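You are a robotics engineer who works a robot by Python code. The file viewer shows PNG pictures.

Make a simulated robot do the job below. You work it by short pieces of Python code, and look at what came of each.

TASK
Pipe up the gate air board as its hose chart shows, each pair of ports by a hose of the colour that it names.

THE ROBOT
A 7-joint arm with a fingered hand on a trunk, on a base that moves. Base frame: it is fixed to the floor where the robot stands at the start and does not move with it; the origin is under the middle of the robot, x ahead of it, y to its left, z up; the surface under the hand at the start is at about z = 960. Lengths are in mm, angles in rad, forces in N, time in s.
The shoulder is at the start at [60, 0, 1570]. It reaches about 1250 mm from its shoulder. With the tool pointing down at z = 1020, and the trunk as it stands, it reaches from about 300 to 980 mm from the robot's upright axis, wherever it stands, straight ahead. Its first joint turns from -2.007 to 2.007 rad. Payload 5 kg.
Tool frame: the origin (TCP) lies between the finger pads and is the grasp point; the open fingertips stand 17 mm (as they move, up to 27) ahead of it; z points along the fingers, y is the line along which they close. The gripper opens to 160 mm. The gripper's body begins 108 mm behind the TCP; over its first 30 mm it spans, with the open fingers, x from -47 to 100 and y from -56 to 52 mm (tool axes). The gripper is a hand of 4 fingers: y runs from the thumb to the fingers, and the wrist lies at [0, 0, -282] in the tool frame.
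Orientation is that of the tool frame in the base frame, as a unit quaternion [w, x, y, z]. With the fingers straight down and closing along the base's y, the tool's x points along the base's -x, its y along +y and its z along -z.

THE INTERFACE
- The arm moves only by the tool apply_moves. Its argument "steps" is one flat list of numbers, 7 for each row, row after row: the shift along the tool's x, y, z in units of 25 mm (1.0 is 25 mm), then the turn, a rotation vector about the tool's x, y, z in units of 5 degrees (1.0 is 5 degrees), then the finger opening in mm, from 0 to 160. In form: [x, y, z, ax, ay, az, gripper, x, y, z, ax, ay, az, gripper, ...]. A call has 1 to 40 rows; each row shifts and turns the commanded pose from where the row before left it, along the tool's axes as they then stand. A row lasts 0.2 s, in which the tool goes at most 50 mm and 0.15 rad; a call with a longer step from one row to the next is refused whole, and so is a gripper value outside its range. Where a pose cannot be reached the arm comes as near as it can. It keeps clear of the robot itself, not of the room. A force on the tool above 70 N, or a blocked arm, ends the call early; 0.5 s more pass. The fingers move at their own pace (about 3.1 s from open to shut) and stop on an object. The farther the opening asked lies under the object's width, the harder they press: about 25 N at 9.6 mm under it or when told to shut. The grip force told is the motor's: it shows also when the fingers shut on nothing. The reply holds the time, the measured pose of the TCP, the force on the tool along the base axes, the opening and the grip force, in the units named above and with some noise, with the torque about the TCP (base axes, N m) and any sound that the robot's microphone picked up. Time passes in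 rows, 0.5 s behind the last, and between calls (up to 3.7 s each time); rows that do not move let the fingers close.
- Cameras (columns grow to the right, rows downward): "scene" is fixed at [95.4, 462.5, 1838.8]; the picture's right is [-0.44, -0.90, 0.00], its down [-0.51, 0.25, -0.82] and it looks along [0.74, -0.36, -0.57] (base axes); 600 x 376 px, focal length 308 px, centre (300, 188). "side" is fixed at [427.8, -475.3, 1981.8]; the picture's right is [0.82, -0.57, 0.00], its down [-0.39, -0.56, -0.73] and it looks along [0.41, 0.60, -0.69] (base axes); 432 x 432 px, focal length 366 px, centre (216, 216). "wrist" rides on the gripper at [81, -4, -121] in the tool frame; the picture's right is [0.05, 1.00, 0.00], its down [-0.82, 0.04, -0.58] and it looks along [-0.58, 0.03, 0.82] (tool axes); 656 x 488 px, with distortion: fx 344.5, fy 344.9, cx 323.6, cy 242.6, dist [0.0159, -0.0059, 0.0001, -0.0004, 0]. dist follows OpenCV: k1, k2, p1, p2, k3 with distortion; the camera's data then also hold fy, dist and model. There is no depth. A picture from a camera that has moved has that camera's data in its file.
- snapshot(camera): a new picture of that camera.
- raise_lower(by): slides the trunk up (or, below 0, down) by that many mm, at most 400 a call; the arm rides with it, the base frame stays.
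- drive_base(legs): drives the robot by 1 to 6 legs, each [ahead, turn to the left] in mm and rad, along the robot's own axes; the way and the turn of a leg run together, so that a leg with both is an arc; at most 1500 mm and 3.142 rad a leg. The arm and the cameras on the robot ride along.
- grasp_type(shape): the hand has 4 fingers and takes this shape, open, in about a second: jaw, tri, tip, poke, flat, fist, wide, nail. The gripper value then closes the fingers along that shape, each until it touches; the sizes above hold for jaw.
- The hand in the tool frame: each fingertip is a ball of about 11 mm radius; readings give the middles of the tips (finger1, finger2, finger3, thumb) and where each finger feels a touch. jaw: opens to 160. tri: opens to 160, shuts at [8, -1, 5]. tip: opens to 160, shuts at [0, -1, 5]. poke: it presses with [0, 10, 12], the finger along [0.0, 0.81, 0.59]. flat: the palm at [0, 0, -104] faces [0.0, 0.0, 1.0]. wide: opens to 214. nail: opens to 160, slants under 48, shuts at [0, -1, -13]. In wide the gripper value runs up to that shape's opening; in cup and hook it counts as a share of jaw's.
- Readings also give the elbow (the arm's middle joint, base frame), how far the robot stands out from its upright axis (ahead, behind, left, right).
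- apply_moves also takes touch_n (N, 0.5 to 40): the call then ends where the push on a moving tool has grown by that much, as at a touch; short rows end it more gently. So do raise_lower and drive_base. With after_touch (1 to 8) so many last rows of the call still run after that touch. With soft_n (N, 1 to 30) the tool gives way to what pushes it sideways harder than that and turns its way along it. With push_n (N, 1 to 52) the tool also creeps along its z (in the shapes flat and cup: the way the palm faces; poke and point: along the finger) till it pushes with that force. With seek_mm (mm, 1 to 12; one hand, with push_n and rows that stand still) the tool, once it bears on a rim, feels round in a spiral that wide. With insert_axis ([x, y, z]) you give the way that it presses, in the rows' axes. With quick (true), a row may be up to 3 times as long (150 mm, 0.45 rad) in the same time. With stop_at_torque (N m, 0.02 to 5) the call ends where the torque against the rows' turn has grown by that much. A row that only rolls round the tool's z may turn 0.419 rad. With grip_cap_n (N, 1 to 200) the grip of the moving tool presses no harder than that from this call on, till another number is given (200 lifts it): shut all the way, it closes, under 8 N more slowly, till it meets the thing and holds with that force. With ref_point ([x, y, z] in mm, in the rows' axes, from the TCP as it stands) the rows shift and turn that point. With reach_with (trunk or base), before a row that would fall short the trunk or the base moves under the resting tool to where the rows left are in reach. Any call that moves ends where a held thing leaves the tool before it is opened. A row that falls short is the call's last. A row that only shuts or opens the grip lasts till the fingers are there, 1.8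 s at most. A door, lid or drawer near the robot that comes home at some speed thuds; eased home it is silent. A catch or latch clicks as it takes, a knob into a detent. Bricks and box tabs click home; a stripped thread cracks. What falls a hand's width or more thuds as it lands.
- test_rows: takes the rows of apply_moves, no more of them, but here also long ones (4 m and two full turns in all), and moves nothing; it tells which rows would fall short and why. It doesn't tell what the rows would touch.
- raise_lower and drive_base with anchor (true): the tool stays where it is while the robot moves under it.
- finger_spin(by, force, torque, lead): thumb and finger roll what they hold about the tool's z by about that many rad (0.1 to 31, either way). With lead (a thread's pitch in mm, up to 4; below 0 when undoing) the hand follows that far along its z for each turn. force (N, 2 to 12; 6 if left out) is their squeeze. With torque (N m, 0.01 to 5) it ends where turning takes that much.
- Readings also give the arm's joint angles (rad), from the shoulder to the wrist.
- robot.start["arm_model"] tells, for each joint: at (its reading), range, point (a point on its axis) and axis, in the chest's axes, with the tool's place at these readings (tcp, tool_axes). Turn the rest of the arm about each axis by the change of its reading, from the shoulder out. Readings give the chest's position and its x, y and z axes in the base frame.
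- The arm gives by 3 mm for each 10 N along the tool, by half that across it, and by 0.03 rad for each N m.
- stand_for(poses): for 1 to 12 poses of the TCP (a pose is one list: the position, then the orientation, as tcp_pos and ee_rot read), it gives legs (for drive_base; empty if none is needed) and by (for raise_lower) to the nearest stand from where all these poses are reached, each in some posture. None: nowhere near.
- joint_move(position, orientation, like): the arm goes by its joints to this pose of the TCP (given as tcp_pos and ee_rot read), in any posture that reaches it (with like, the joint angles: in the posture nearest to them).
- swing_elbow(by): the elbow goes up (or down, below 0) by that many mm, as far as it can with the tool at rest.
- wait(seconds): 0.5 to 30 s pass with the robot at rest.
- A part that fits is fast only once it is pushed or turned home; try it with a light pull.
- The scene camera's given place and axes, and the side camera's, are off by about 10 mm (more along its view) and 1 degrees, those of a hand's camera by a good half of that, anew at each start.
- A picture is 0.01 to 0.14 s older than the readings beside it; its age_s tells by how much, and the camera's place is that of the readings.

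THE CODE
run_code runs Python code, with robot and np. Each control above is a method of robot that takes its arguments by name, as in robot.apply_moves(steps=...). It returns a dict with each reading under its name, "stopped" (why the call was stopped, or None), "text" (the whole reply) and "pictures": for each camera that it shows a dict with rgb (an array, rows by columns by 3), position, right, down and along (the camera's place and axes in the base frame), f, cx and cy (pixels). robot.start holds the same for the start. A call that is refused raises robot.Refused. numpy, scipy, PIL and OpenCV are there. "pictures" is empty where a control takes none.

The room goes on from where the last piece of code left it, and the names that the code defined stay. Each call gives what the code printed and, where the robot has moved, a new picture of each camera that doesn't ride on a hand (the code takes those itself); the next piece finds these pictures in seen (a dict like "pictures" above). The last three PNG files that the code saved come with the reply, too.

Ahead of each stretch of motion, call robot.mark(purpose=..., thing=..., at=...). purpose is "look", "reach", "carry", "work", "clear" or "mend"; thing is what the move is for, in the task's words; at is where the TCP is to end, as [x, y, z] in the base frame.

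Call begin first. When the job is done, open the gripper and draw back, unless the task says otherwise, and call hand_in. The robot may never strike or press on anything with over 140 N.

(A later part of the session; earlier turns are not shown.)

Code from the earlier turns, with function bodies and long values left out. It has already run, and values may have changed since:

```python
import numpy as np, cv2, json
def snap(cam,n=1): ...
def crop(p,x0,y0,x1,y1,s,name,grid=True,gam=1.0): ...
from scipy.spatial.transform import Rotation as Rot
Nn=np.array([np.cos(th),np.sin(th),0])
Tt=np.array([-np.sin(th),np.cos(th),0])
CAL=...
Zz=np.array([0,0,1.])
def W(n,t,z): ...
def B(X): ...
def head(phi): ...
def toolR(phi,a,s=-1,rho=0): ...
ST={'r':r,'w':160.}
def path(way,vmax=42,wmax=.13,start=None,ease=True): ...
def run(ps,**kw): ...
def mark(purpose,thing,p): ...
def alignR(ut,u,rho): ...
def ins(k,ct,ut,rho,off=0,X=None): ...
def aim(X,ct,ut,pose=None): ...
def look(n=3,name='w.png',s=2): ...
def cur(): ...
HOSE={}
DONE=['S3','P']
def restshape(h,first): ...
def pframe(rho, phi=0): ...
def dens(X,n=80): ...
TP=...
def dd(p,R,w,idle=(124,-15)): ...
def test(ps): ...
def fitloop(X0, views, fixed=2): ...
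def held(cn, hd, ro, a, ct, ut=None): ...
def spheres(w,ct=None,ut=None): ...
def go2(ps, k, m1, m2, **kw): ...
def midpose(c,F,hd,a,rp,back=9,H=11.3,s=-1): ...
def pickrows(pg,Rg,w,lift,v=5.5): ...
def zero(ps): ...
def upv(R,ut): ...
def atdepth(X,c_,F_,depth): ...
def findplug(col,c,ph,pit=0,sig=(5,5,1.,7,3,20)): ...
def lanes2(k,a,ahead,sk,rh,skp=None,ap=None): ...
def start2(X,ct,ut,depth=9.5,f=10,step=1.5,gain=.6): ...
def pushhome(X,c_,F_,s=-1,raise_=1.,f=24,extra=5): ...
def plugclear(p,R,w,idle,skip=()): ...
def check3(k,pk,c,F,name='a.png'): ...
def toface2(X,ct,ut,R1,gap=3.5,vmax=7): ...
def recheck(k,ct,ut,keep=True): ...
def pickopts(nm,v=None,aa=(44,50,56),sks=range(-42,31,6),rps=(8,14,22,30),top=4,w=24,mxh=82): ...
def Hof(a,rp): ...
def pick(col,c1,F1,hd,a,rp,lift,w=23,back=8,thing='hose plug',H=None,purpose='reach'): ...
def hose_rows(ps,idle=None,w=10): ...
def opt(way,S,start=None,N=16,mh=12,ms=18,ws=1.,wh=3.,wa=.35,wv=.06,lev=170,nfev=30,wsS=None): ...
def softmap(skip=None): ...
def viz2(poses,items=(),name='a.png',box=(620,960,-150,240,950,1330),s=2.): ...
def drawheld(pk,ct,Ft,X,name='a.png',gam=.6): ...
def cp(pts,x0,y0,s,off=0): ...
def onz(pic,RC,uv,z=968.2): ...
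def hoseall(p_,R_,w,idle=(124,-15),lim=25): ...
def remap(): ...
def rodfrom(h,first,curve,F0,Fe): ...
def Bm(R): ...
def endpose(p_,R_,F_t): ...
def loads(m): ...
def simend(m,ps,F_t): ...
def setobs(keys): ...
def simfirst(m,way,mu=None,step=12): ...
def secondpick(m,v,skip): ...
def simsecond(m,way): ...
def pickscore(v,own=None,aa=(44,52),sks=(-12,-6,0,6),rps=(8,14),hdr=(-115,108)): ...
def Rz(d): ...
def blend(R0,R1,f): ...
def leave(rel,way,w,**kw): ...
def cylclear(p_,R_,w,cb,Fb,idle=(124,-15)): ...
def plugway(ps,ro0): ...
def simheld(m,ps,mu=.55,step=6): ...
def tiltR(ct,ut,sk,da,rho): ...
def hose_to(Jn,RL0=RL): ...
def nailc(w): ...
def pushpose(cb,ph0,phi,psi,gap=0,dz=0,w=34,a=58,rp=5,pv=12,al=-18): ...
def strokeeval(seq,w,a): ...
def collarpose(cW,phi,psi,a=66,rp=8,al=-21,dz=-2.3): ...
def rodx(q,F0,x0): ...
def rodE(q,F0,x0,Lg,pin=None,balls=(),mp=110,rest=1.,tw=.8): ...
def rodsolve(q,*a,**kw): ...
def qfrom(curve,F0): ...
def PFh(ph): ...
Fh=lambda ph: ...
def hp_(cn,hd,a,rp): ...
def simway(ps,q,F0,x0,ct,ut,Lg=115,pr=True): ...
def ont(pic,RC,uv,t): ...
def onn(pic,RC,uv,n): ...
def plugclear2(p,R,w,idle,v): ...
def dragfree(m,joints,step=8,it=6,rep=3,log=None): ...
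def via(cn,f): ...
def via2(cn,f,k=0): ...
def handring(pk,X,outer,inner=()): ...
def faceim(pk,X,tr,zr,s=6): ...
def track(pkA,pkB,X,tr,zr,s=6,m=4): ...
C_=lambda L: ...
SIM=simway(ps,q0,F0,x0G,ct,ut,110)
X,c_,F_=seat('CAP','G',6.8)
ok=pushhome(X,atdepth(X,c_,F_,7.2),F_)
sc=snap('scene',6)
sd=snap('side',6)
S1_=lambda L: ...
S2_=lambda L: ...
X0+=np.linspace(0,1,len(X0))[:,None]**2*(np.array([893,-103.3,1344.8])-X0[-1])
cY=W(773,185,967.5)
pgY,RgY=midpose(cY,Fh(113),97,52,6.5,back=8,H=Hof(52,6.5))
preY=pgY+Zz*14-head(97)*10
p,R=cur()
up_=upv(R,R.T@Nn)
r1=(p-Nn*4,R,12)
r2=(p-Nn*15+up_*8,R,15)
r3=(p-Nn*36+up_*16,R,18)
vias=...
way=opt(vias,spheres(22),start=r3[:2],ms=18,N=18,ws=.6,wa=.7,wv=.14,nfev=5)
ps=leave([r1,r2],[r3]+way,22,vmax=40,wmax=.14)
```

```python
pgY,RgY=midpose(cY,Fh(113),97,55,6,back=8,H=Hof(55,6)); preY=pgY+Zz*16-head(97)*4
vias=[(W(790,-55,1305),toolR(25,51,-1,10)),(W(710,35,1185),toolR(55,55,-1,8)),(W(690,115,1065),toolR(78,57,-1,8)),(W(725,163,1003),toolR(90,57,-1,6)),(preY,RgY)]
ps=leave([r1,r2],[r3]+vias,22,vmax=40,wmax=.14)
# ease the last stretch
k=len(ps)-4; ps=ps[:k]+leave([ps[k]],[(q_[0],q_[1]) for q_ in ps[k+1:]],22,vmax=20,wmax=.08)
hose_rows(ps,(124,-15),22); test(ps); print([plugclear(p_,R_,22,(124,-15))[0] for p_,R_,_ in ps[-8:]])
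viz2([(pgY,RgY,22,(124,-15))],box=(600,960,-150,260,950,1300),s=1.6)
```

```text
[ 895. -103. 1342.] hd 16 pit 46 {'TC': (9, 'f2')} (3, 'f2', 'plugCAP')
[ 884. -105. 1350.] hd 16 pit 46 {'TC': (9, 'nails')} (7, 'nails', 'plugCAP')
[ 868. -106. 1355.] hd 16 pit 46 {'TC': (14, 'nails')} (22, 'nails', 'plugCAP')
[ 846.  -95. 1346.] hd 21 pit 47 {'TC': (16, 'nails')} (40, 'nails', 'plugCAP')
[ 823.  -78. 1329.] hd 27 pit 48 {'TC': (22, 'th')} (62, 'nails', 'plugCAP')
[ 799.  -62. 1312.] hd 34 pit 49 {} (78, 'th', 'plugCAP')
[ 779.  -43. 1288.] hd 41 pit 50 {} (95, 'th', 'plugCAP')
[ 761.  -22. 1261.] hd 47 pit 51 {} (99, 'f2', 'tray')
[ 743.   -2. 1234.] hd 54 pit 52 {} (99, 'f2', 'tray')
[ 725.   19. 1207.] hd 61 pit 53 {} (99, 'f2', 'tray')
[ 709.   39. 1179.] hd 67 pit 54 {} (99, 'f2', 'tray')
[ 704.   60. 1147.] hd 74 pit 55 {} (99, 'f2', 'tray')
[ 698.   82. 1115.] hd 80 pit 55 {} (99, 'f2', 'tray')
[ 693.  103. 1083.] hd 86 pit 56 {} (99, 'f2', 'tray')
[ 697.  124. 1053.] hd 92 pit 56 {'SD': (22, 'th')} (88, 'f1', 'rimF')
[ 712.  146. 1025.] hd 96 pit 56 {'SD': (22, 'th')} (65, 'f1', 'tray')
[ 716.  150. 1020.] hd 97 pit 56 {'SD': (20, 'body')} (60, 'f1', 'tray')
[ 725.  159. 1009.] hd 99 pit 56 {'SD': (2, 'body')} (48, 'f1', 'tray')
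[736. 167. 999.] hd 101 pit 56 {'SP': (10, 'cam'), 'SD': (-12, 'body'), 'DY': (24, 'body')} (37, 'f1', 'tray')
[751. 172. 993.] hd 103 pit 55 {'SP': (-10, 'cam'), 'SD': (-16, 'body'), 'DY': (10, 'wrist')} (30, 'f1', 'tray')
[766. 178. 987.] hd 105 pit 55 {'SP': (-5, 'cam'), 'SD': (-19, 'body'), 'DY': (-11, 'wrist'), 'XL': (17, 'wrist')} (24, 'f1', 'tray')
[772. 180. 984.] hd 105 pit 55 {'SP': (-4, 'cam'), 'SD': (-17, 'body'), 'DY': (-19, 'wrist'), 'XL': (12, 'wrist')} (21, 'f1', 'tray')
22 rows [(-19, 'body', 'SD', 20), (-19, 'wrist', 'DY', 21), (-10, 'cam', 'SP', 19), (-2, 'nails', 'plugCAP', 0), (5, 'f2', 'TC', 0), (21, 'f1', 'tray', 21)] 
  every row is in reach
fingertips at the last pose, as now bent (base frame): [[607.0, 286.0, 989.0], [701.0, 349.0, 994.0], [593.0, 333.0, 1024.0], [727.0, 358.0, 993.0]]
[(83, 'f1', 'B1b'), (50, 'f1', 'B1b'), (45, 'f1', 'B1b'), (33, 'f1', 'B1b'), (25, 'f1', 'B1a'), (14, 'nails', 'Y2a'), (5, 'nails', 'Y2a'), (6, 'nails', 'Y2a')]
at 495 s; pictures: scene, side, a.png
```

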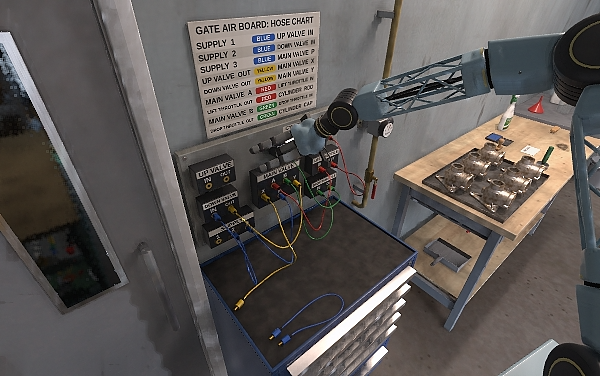

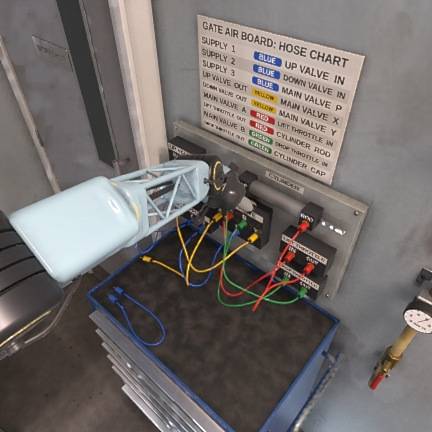

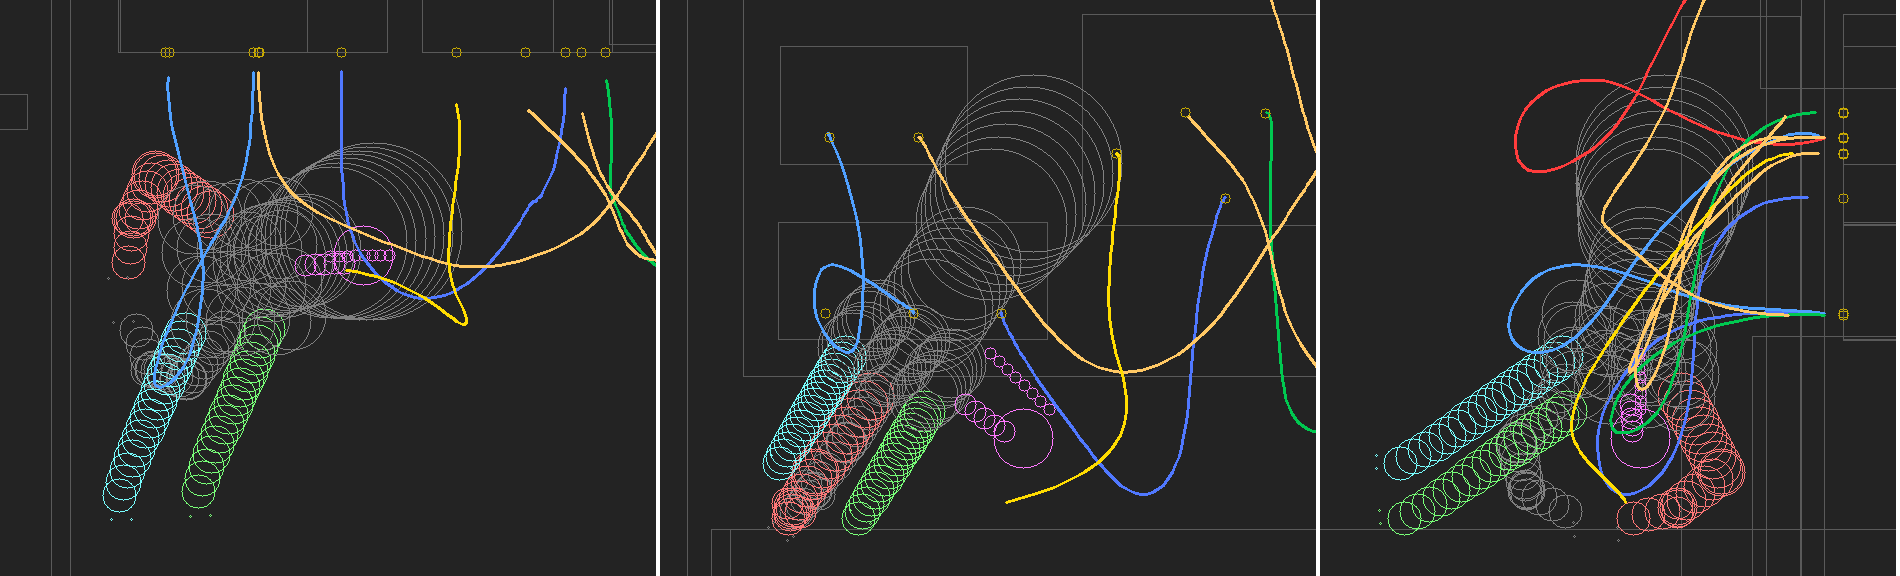

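```python
ps=[q_ for i,q_ in enumerate(ps) if i!=16]
r=go2(ps,4,('clear','green hose plug in CYLINDER CAP'),('reach','yellow hose plug',pgY))
c1,F1,ph1=findplug('Y',W(773,185,967.5),113,sig=(6,6,.7,8,2,15)); print(B(c1).round(1),ph1)
```

```text
t 496.5 stop None ntz [ 847.7  -94.5 1343.8] F [-0.5 -0.7  1.4] M [0.02, 0.03, 0.0] w 17.2 gf 0.0 q [0.831, 0.761, 1.197, 1.838, -0.909, 0.372, -1.11]
    fingertips: [[29.3, 121.8, -13.6], [-0.3, 20.0, -11.1], [-28.9, 121.7, -13.2], [0.5, -20.7, -14.3]] | joints allow a turn about the tool's z of: [5.76, -2.094]
t 500.9 stop None ntz [770.7 179.4 985.9] F [-0.5 -0.5 -0.1] M [0.04, -0.03, 0.01] w 20.2 gf 0.1 q [0.396, 1.604, 1.312, 1.461, -0.963, 1.045, -2.646]
    fingertips: [[29.3, 121.8, -13.6], [0.5, 21.2, -11.0], [-28.9, 121.7, -13.2], [0.3, -22.8, -14.0]] | joints allow a turn about the tool's z of: [6.283, -0.349]
plug [771.4 183.2 968.7] phi,pitch,roll [111.1   1.2   1.3] score 0.72 n 200 med 0.38 sd [0.1 0.3 0.1 0.1 0.2 0.3]
fine plug [771.1 185.9 967.4] phi,pitch,roll [111.1   0.3  -0.2] n 200 med 0.13 sd [0.1 0.2 0.1 0.1 0.1 0.2]
[771.1 185.9 967.4] 111.13133380810552
at 501 s; pictures: scene, side, w.png, a.png
```

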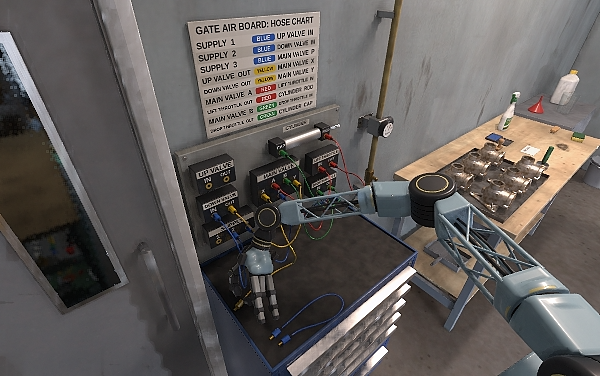

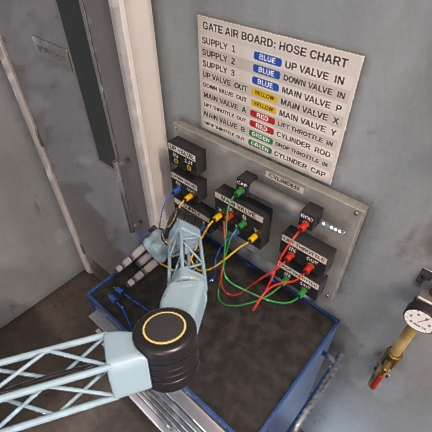

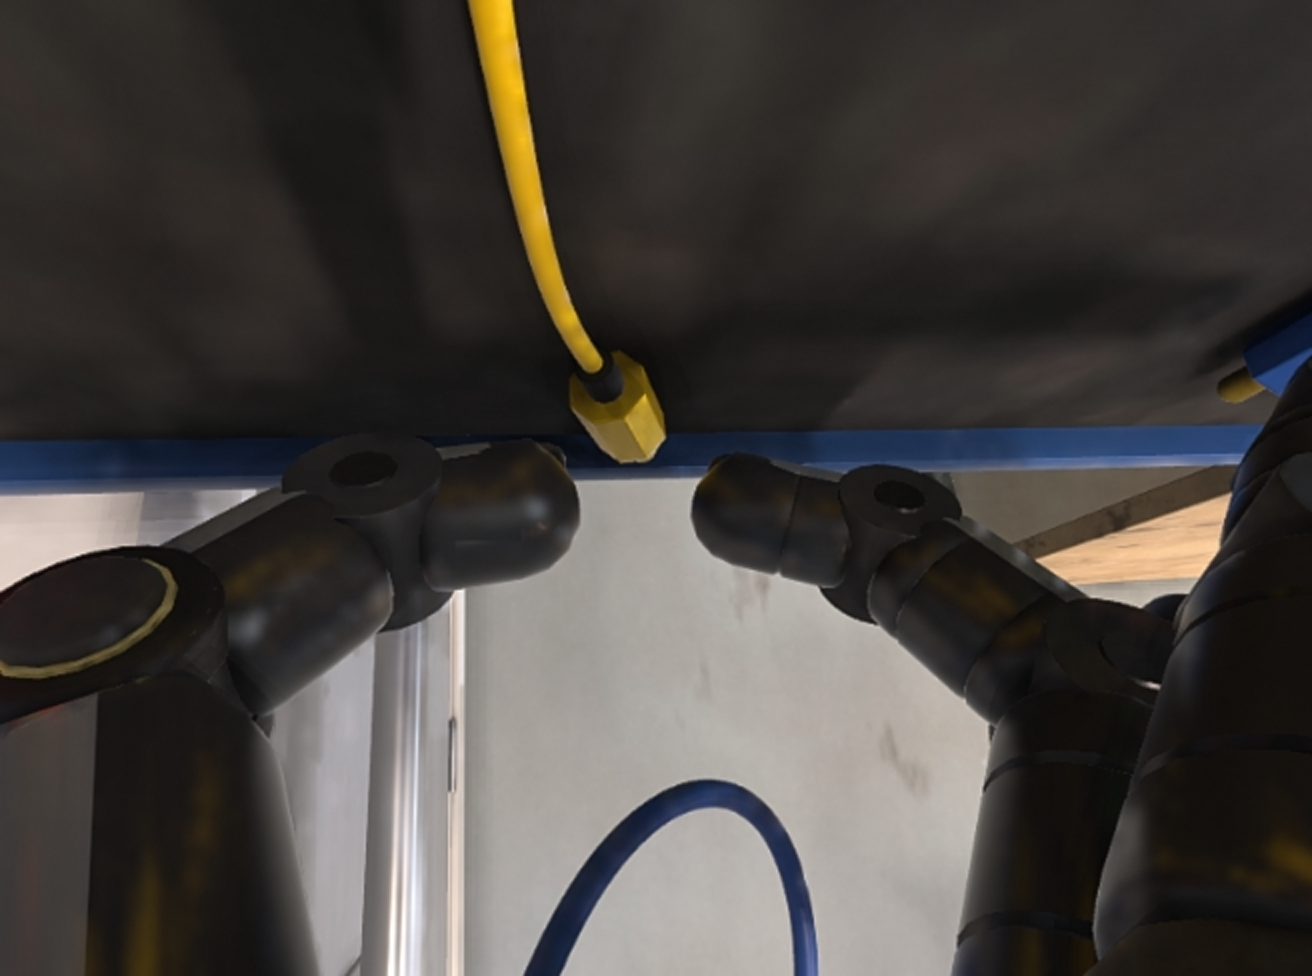

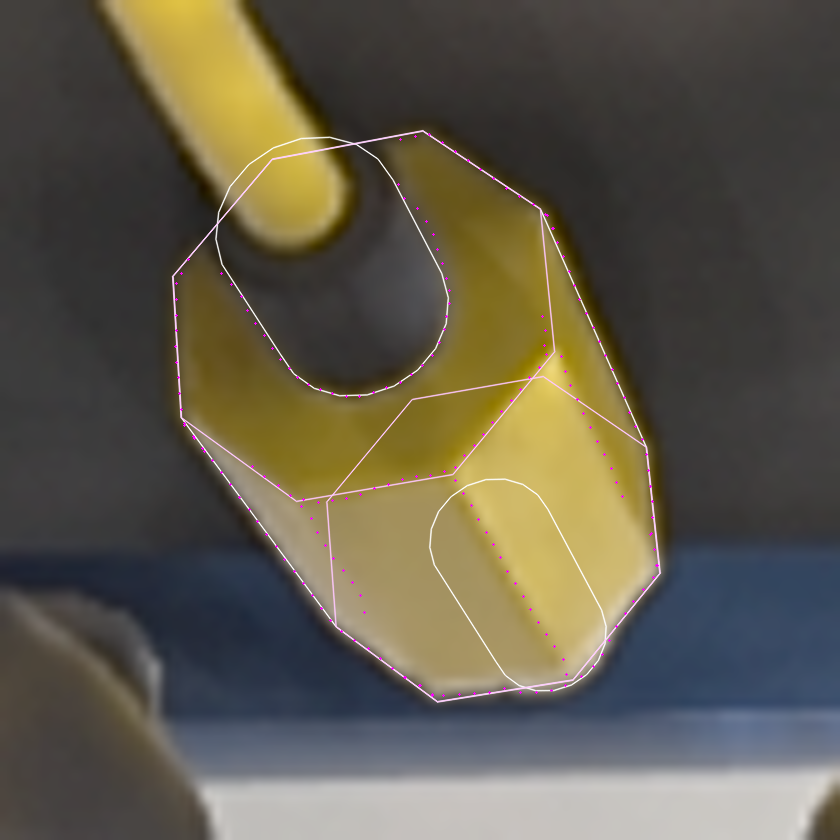

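```python
c1=c1-Tt*.7+Zz*.2
lift=Zz*13-Nn*4
pg,Rg=midpose(c1,F1,99,54,7.5,back=8,H=Hof(54,7.5)); pr_=pickrows(pg,Rg,21,lift); print(dd(pg,Rg,20))
if test(pr_): ct,ut=pick('Y',c1,F1,99,54,7.5,lift,w=21,back=8,thing='yellow hose plug')
```

```text
([(8, 'f1', 'tray'), (22, 'nails', 'rimL')], [(-36, 'wrist', 'DY'), (-18, 'body', 'SD')])
10 rows [(-36, 'wrist', 'DY', 3), (-19, 'body', 'SD', 9), (-13, 'f1', 'tray', 6), (22, 'nails', 'rimL', 3)] 
  every row is in reach
fingertips at the last pose, as now bent (base frame): [[601.0, 285.0, 989.0], [685.0, 349.0, 992.0], [586.0, 332.0, 1024.0], [726.0, 364.0, 989.0]]
[(-36, 'wrist', 'DY', 3), (-19, 'body', 'SD', 9), (-13, 'f1', 'tray', 6), (22, 'nails', 'rimL', 3)]
t 504.3 stop None ntz [767.6 183.8 981.1] F [-0.5  0.5 -0.7] M [0.0, -0.04, -0.04] w 5.9 gf 17.2 q [0.384, 1.62, 1.312, 1.438, -0.942, 1.068, -2.683]
    fingertips: [[30.0, 102.4, 1.1], [0.4, 13.2, -11.3], [-30.3, 97.1, 4.1], [0.1, -18.2, -14.1]] | touch: [-, [2.2, 6.2, -2.5], -, [2.0, -9.7, -1.4]] | joints allow a turn about the tool's z of: [6.283, -0.349]
(124, 0.15, -4, -11, array([ 0.2, -1.8,  2.2]), np.float64(53.3), np.float64(-0.1))
(124, 0.15, -4, 0, array([ 0.2, -1.8,  2.2]), np.float64(53.3), np.float64(-0.1))
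(124, 0.15, -4, 11, array([ 0.2, -1.8,  2.2]), np.float64(53.3), np.float64(-0.1))
(124, 0.15, 2, -11, array([ 0.2, -1.8,  2.2]), np.float64(53.3), np.float64(-0.1))
fine plug [768.8 185.8 979.2] phi,pitch,roll [98.8 -0.7  6.9] n 124 med 0.15 sd [0.1 0.2 0.1 0.2 0.1 0.4]
a 53.3 skew -0.1 ahead 8.9 below 11.9
at 504 s; pictures: scene, side, w.png, a.png
```

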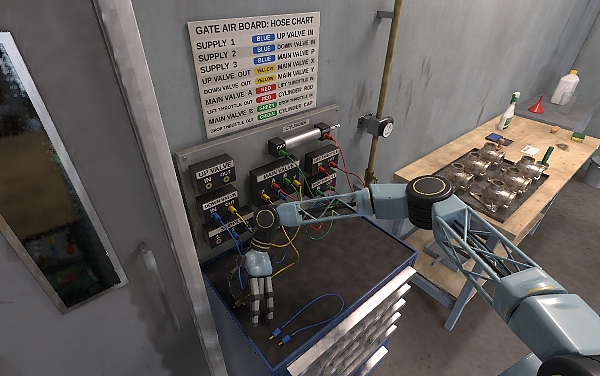

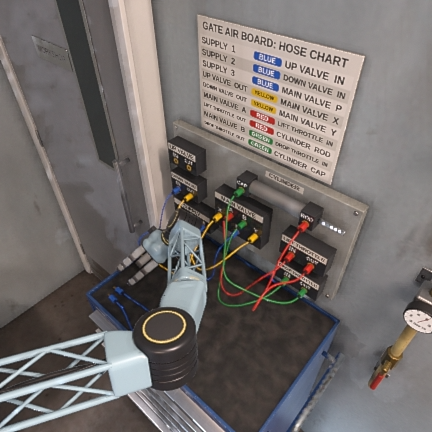

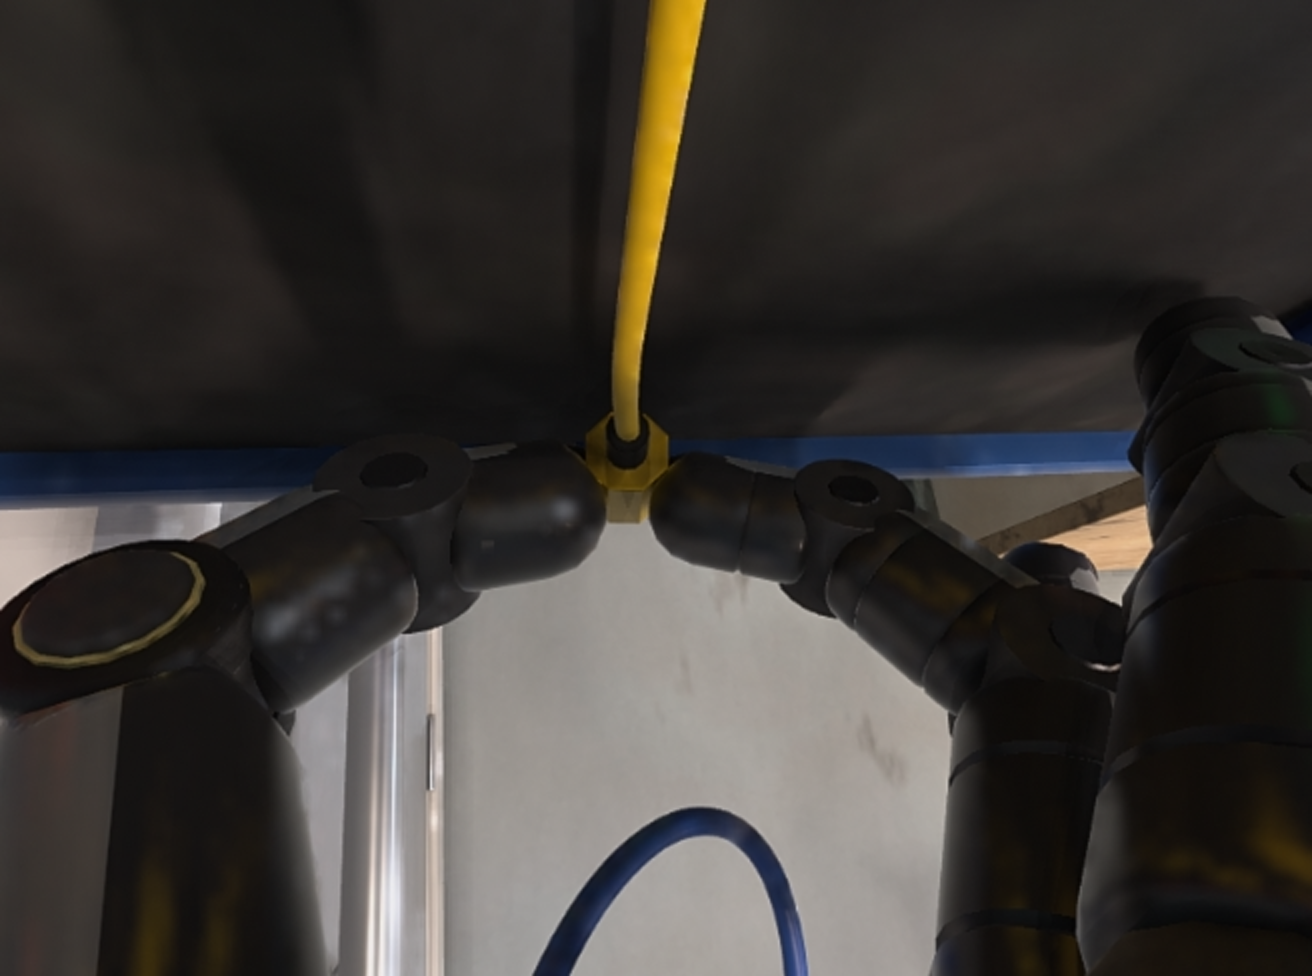

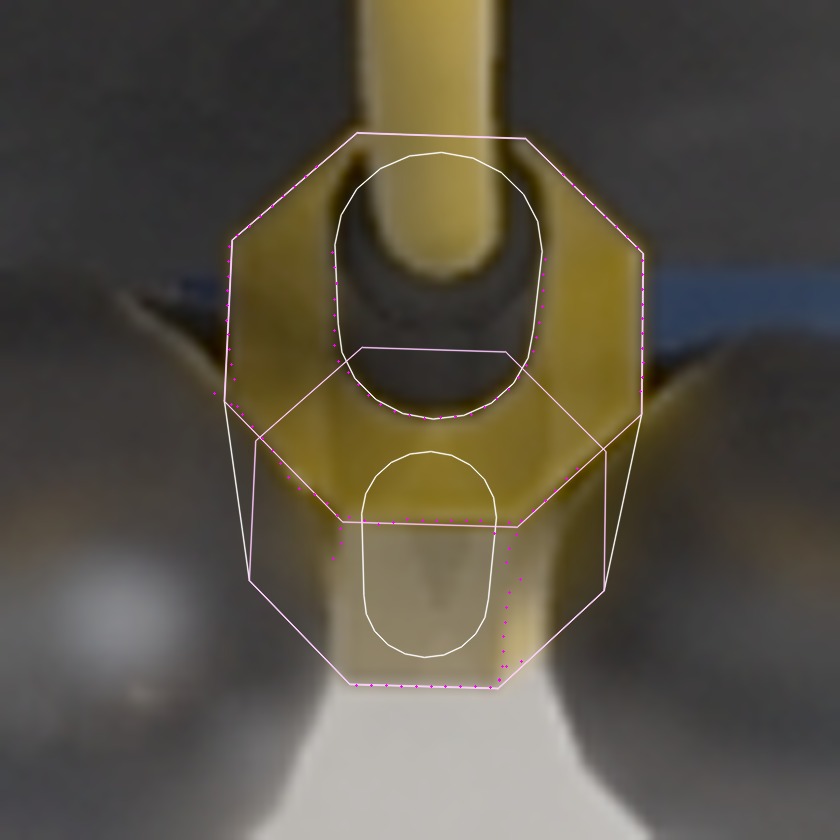

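```python
XLs=HOSE.pop('XL'); TP.pop('Y2a'); softmap('Y2a')
for sk in (0,-3): lanes2('UO',53,9,sk,range(40,91,10))
goal=ins('UO',ct,ut,58,40)
vias=[held((745,172,998),93,12,55,ct),held((700,140,1025),84,14,56,ct),held((680,90,1090),65,20,54,ct),held((710,70,1200),35,36,53,ct),held((790,85,1295),10,52,53,ct),goal]
def held2(cn,hd,rho): 
    R_=alignR(ut,head(hd),rho); return W(*cn)-R_@ct,R_
vias=[held2((745,174,998),93,11),held2((700,142,1022),83,14),held2((680,95,1090),62,22),held2((715,72,1205),32,40),held2((795,86,1298),8,54),goal]
ps=zero(path([(a_,b_,0) for a_,b_ in vias],vmax=34,wmax=.13))
hose_rows(ps); test(ps); print([plugclear(p_,R_,10,None)[0] for p_,R_,_ in ps[:7]])
m2=restshape('Y2','b'); lR=m2['l'][1]; K0=Rot.from_matrix(m2['Q']).as_rotvec()[:-1]; x0Y=np.array([893,-25.5,1204.]); bb=[]
YL=np.vstack([XLs,[[797,70,975],[795,120,965],[777,166,968]]])
for ro in range(-180,180,45):
    F0=pframe(ro); q,E=rodsolve(qfrom(YL,F0),F0,x0Y,100,pin=YL[-1],mp=0); Xr,_=rodx(q,F0,x0Y); bb.append((round(np.linalg.norm(YL[:,None]-dens(Xr,300)[None],axis=2).min(1).mean()),ro))
print(sorted(bb)[:4]); F0=pframe(sorted(bb)[0][1]); q0,E=rodsolve(qfrom(YL,F0),F0,x0Y,100,pin=YL[-1],mp=0)
SIM=simway(ps,q0,F0,x0Y,ct,ut,100,pr=False); print([Xs[Xs[:,2].argmin()].round().tolist() for Xs in SIM[::2]])
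```

```text
UO a 53 ah 9 sk 0 None 40:6/32/34 50:25/38/43 60:25/33/39 70:26/29/36 80:25/25/34 90:23/23/32
UO a 53 ah 9 sk -3 None 40:4/34/35(f3-UP) 50:31/38/42 60:31/32/37 70:27/27/34 80:24/24/32 90:21/21/30
[757. 179. 990.] hd 108 pit 53 {'SP': (-7, 'cam'), 'SD': (-19, 'body'), 'DY': (-11, 'wrist')} (11, 'f1', 'tray')
[ 737.  168. 1004.] hd 106 pit 52 {'SP': (5, 'cam'), 'SD': (-3, 'body'), 'DY': (16, 'wrist')} (30, 'f1', 'tray')
[ 712.  151. 1017.] hd 103 pit 51 {'SP': (23, 'body'), 'SD': (20, 'body')} (46, 'f1', 'tray')
[ 696.  135. 1034.] hd 99 pit 51 {} (67, 'f1', 'rimF')
[ 690.  120. 1055.] hd 95 pit 50 {} (88, 'f1', 'rimF')
[ 683.  105. 1077.] hd 92 pit 49 {} (99, 'f2', 'tray')
[ 681.   94. 1099.] hd 88 pit 47 {} (99, 'f2', 'tray')
[ 688.   89. 1122.] hd 85 pit 45 {} (99, 'f2', 'tray')
[ 695.   84. 1145.] hd 82 pit 43 {} (99, 'f2', 'tray')
[ 702.   79. 1169.] hd 78 pit 41 {} (99, 'f2', 'tray')
[ 709.   75. 1192.] hd 75 pit 39 {} (99, 'f2', 'tray')
[ 721.   73. 1216.] hd 71 pit 37 {} (99, 'f2', 'tray')
[ 741.   76. 1239.] hd 67 pit 34 {} (99, 'f2', 'tray')
[ 762.   80. 1263.] hd 62 pit 32 {} (99, 'f2', 'tray')
[ 782.   83. 1287.] hd 58 pit 29 {} (99, 'f2', 'tray')
[ 807.   87. 1304.] hd 54 pit 28 {} (88, 'f3', 'UP')
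[ 837.   92. 1315.] hd 52 pit 26 {} (58, 'f3', 'UP')
[ 862.   96. 1323.] hd 50 pit 26 {} (38, 'f3', 'UP')
[ 874.   97. 1327.] hd 49 pit 25 {} (31, 'f3', 'UP')
19 rows [(-19, 'body', 'SD', 0), (-11, 'wrist', 'DY', 0), (5, 'cam', 'SP', 1), (11, 'f1', 'tray', 0), (31, 'f3', 'UP', 18), (36, 'wrist', 'plugX', 0)] 
  every row is in reach
fingertips at the last pose, as now bent (base frame): [[786.0, 367.0, 1403.0], [820.0, 302.0, 1341.0], [842.0, 349.0, 1416.0], [822.0, 284.0, 1316.0]]
[(19, 'f1', 'B1a'), (14, 'f1', 'B1a'), (32, 'f1', 'B1a'), (51, 'f1', 'B1b'), (77, 'f1', 'B1b'), (103, 'f1', 'B1b'), (130, 'f1', 'B1b')]
[(14, 0), (19, 45), (25, 90), (31, 135)]
[[801.0, 58.0, 981.0], [796.0, 14.0, 992.0], [803.0, -24.0, 1002.0], [804.0, -38.0, 1011.0], [799.0, -45.0, 1021.0], [792.0, -30.0, 1033.0], [779.0, 20.0, 1026.0], [771.0, 47.0, 1056.0], [771.0, 80.0, 1080.0], [787.0, 106.0, 1093.0]]
at 504 s; pictures: scene, side
```

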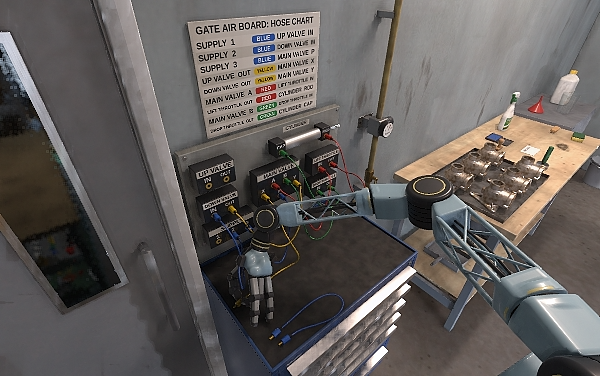

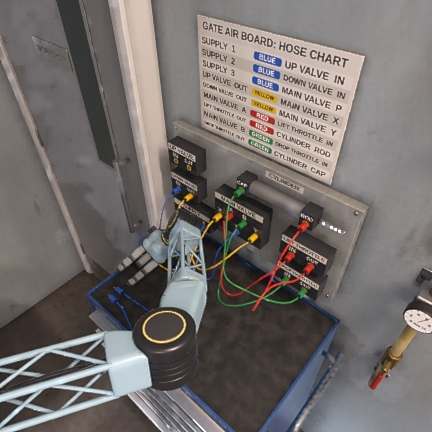

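```python
vias=[held2((745,174,998),93,11),held2((692,142,1022),83,14),held2((660,92,1090),62,22),held2((700,68,1205),32,40),held2((790,84,1298),8,54),goal]
ps=zero(path([(a_,b_,0) for a_,b_ in vias],vmax=34,wmax=.13))
if test(ps):
    mark('carry','yellow hose plug to UP VALVE OUT',ps[-1][0]); r=run(ps,grip_cap_n=17)
    pk=look(8); p,R=pk['tcp']; X,ct2,ut2=check3('UO',pk,p+R@ct,R@ST['Ft'])
```

```text
19 rows [(-19, 'body', 'SD', 0), (-11, 'wrist', 'DY', 0), (6, 'cam', 'SP', 1), (11, 'f1', 'tray', 0), (31, 'f3', 'UP', 18), (36, 'wrist', 'plugX', 0)] 
  every row is in reach
fingertips at the last pose, as now bent (base frame): [[786.0, 367.0, 1403.0], [820.0, 302.0, 1341.0], [842.0, 349.0, 1415.0], [823.0, 284.0, 1316.0]]
t 509.2 stop None ntz [ 873.7   98.8 1323.4] F [ 0.1  0.2 -0.5] M [-0.01, 0.01, -0.03] w 5.3 gf 16.8 q [0.716, 1.114, 1.314, 1.822, -0.37, 0.15, -1.196]
    fingertips: [[29.9, 95.7, 4.9], [-0.3, 13.5, -12.6], [-29.5, 94.9, 4.3], [0.6, -17.6, -12.7]] | touch: [-, [2.2, 5.2, -1.9], -, [2.0, -10.4, -2.0]] | joints allow a turn about the tool's z of: [5.585, -2.618]
port UO [ 927.    99.7 1325.3] shift [-0.1  1.7  1.3] ['UI', 'S1']
ring shift [-0.07 -0.04] n 25 med 0.03
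fine plug [ 876.5  100.4 1322.4] phi,pitch,roll [-0.8  1.7 59.3] n 102 med 0.16 sd [0.3 0.2 0.1 0.2 0.2 0.4]
in hand: a 55.2 skew 1.0 ahead 10.5 below 12.9
pin tip - port (n,t,z) [-24.1   0.4  -2.1] yaw,pitch -0.8 1.7
at 509 s; pictures: scene, side, w.png, a.png
```

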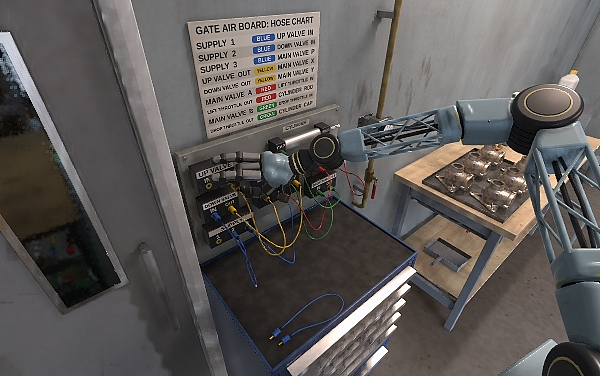

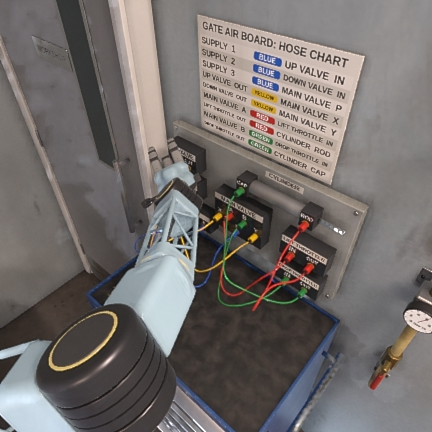

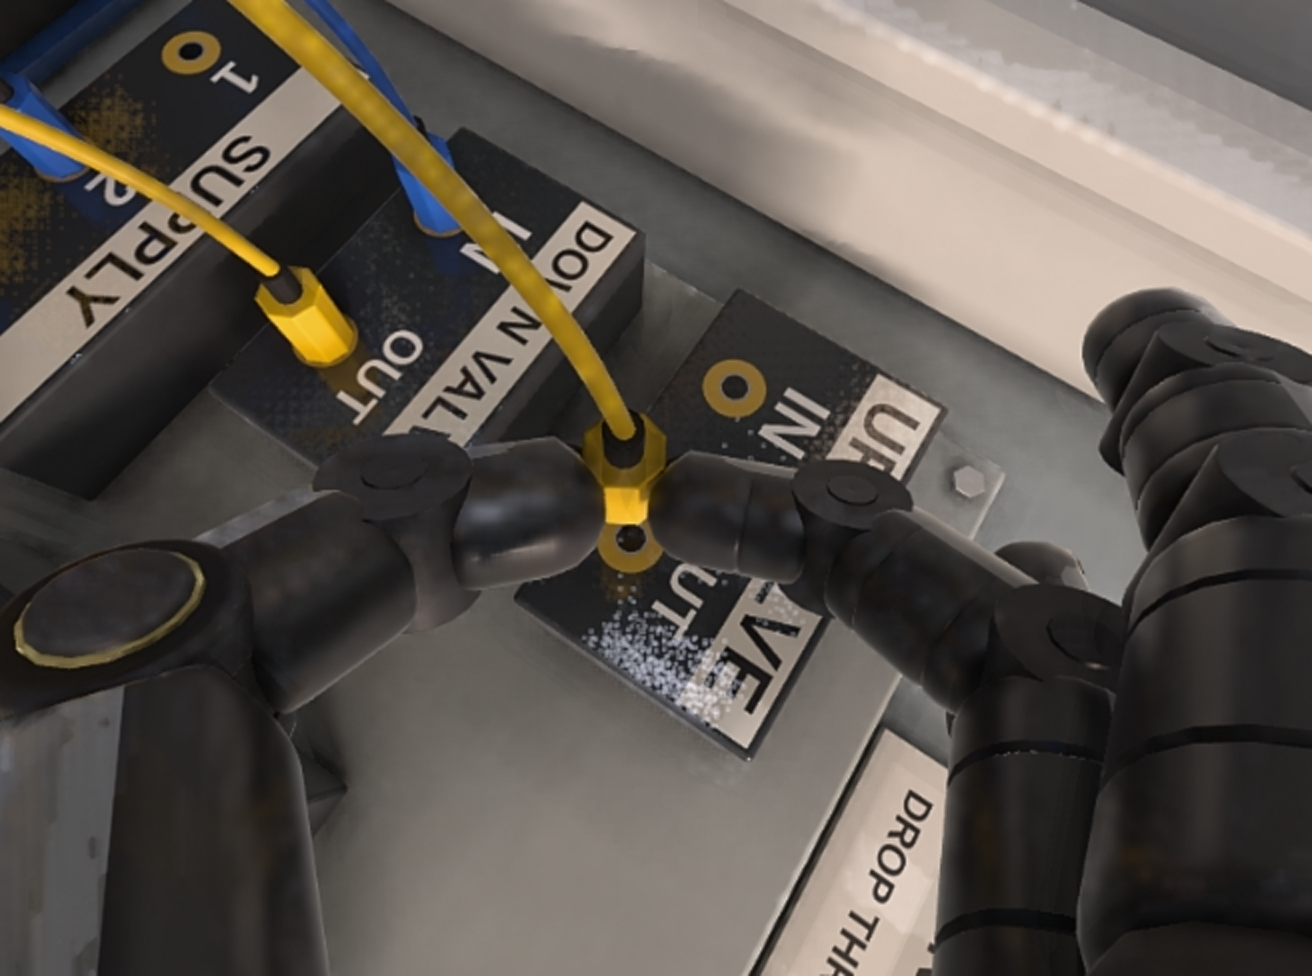

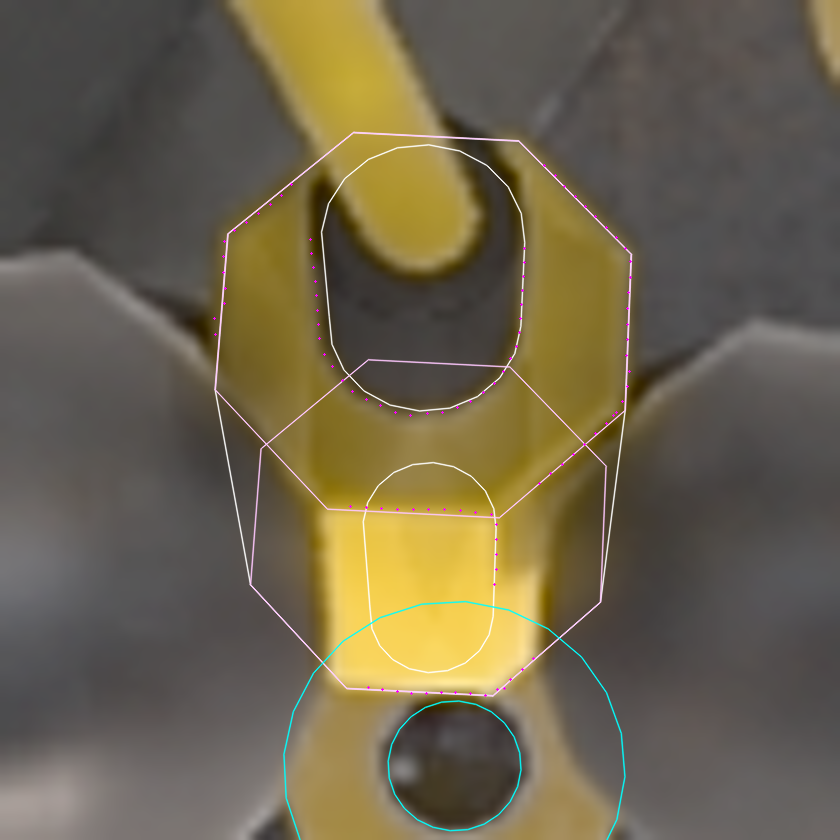

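```python
cto,uto=ct,ut; ct,ut=ct2,ut2; pkA=pk; XA=X.copy(); R1=alignR(ut,Nn,58)
r=toface2(X,ct,ut,R1,gap=3.5)
X,ct2,ut2=recheck('UO',ct,ut); aim(X,cto,uto)
```

```text
t 510.8 stop None ntz [ 894.9   97.4 1328.2] F [ 0.6  0.1 -0.4] M [-0.02, 0.01, 0.01] w 5.3 gf 17.5 q [0.684, 1.134, 1.319, 1.745, -0.365, 0.22, -1.194]
    fingertips: [[29.9, 95.7, 4.9], [-0.3, 13.5, -12.6], [-29.5, 94.9, 4.3], [0.6, -17.6, -12.7]] | touch: [-, [2.5, 5.5, -2.7], -, [1.2, -10.3, -1.7]] | joints allow a turn about the tool's z of: [5.411, -2.443]
port UO [ 926.6   99.8 1323.7] shift [-0.4  1.7 -0.3] ['UI']
ring shift [-0.04 -0.17] n 15 med 0.05
fine plug [ 897.5   99.4 1324.5] phi,pitch,roll [-0.2  0.3 59.6] n 105 med 0.14 sd [0.3 0.2 0.1 0.2 0.2 0.4]
in hand: a 55.2 skew 1.0 ahead 10.8 below 13.0
pin tip - port (n,t,z) [-2.8 -0.4  1.1] yaw,pitch -0.2 0.3
plug moved in hand by 0.4 | old plug pose: pin tip - port (n,t,z) [-3.1 -0.5  1.2] yaw,pitch -0.3 0.3
pin tip - port (n,t,z) [-5.2 -0.5  0.9] yaw,pitch 0.8 -1.6
at 511 s; pictures: scene, side, a.png
```

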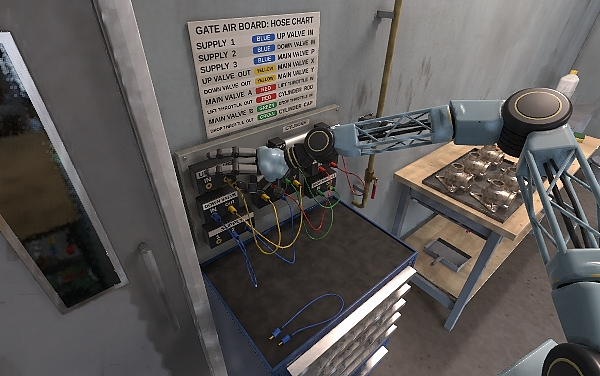

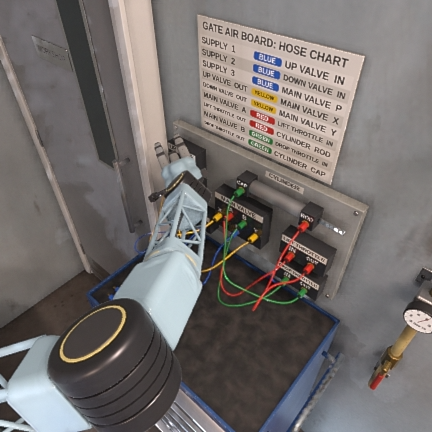

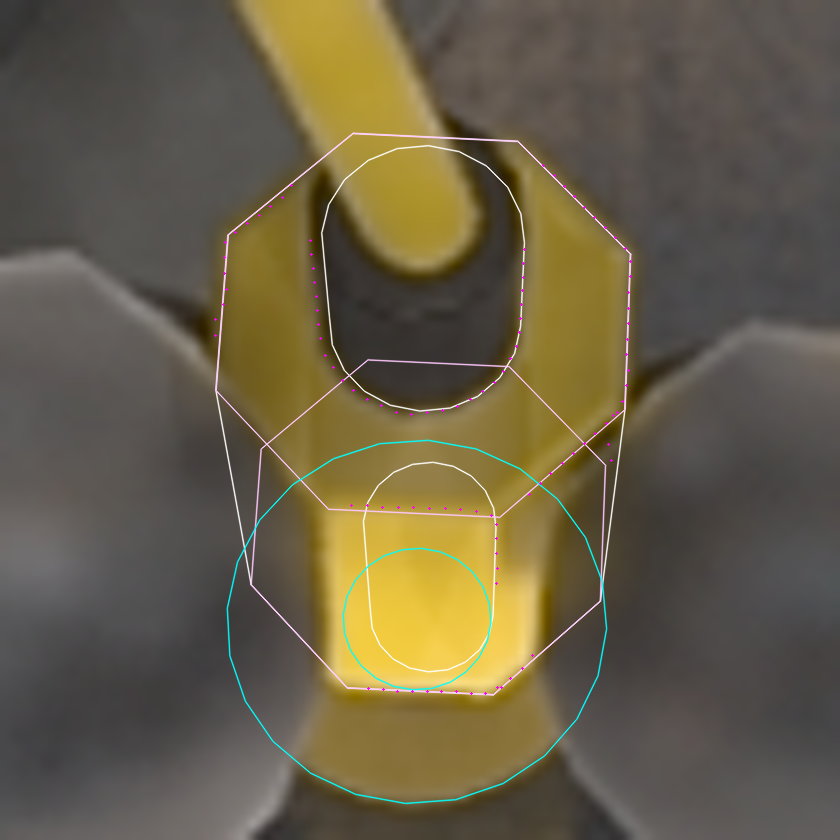

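```python
ct,ut=(ct+ct2+cto)/3,(ut+ut2+uto)/np.linalg.norm(ut+ut2+uto); aim(X,ct,ut)
mark('work','yellow hose plug into UP VALVE OUT',X+Nn*9.3-cur()[1]@(ct+ut*26.4)); dep=start2(X,ct,ut,depth=9.3,f=9)
pk=look(6); aim(X,ct,ut); drawheld(pk,ct,ST['Ft'],X)
```

```text
pin tip - port (n,t,z) [-3.7 -0.4  1.1] yaw,pitch 0.1 -0.3
t 513.0 stop None ntz [ 905.6   99.1 1326.8] F [-2.7  1.2  0.6] M [-0.02, -0.01, 0.02] w 5.0 gf 17.4 q [0.665, 1.148, 1.314, 1.71, -0.368, 0.236, -1.197]
    fingertips: [[29.9, 95.7, 4.9], [-0.3, 13.5, -12.6], [-29.5, 94.9, 4.3], [0.6, -17.6, -12.7]] | touch: [-, [1.5, 5.1, -1.8], -, [2.2, -9.8, -2.3]] | joints allow a turn about the tool's z of: [5.411, -2.443]
depth about 7.9
pin tip - port (n,t,z) [ 7.8 -2.1 -0.6] yaw,pitch 0.2 -0.3
at 513 s; pictures: scene, side, w.png, a.png
```

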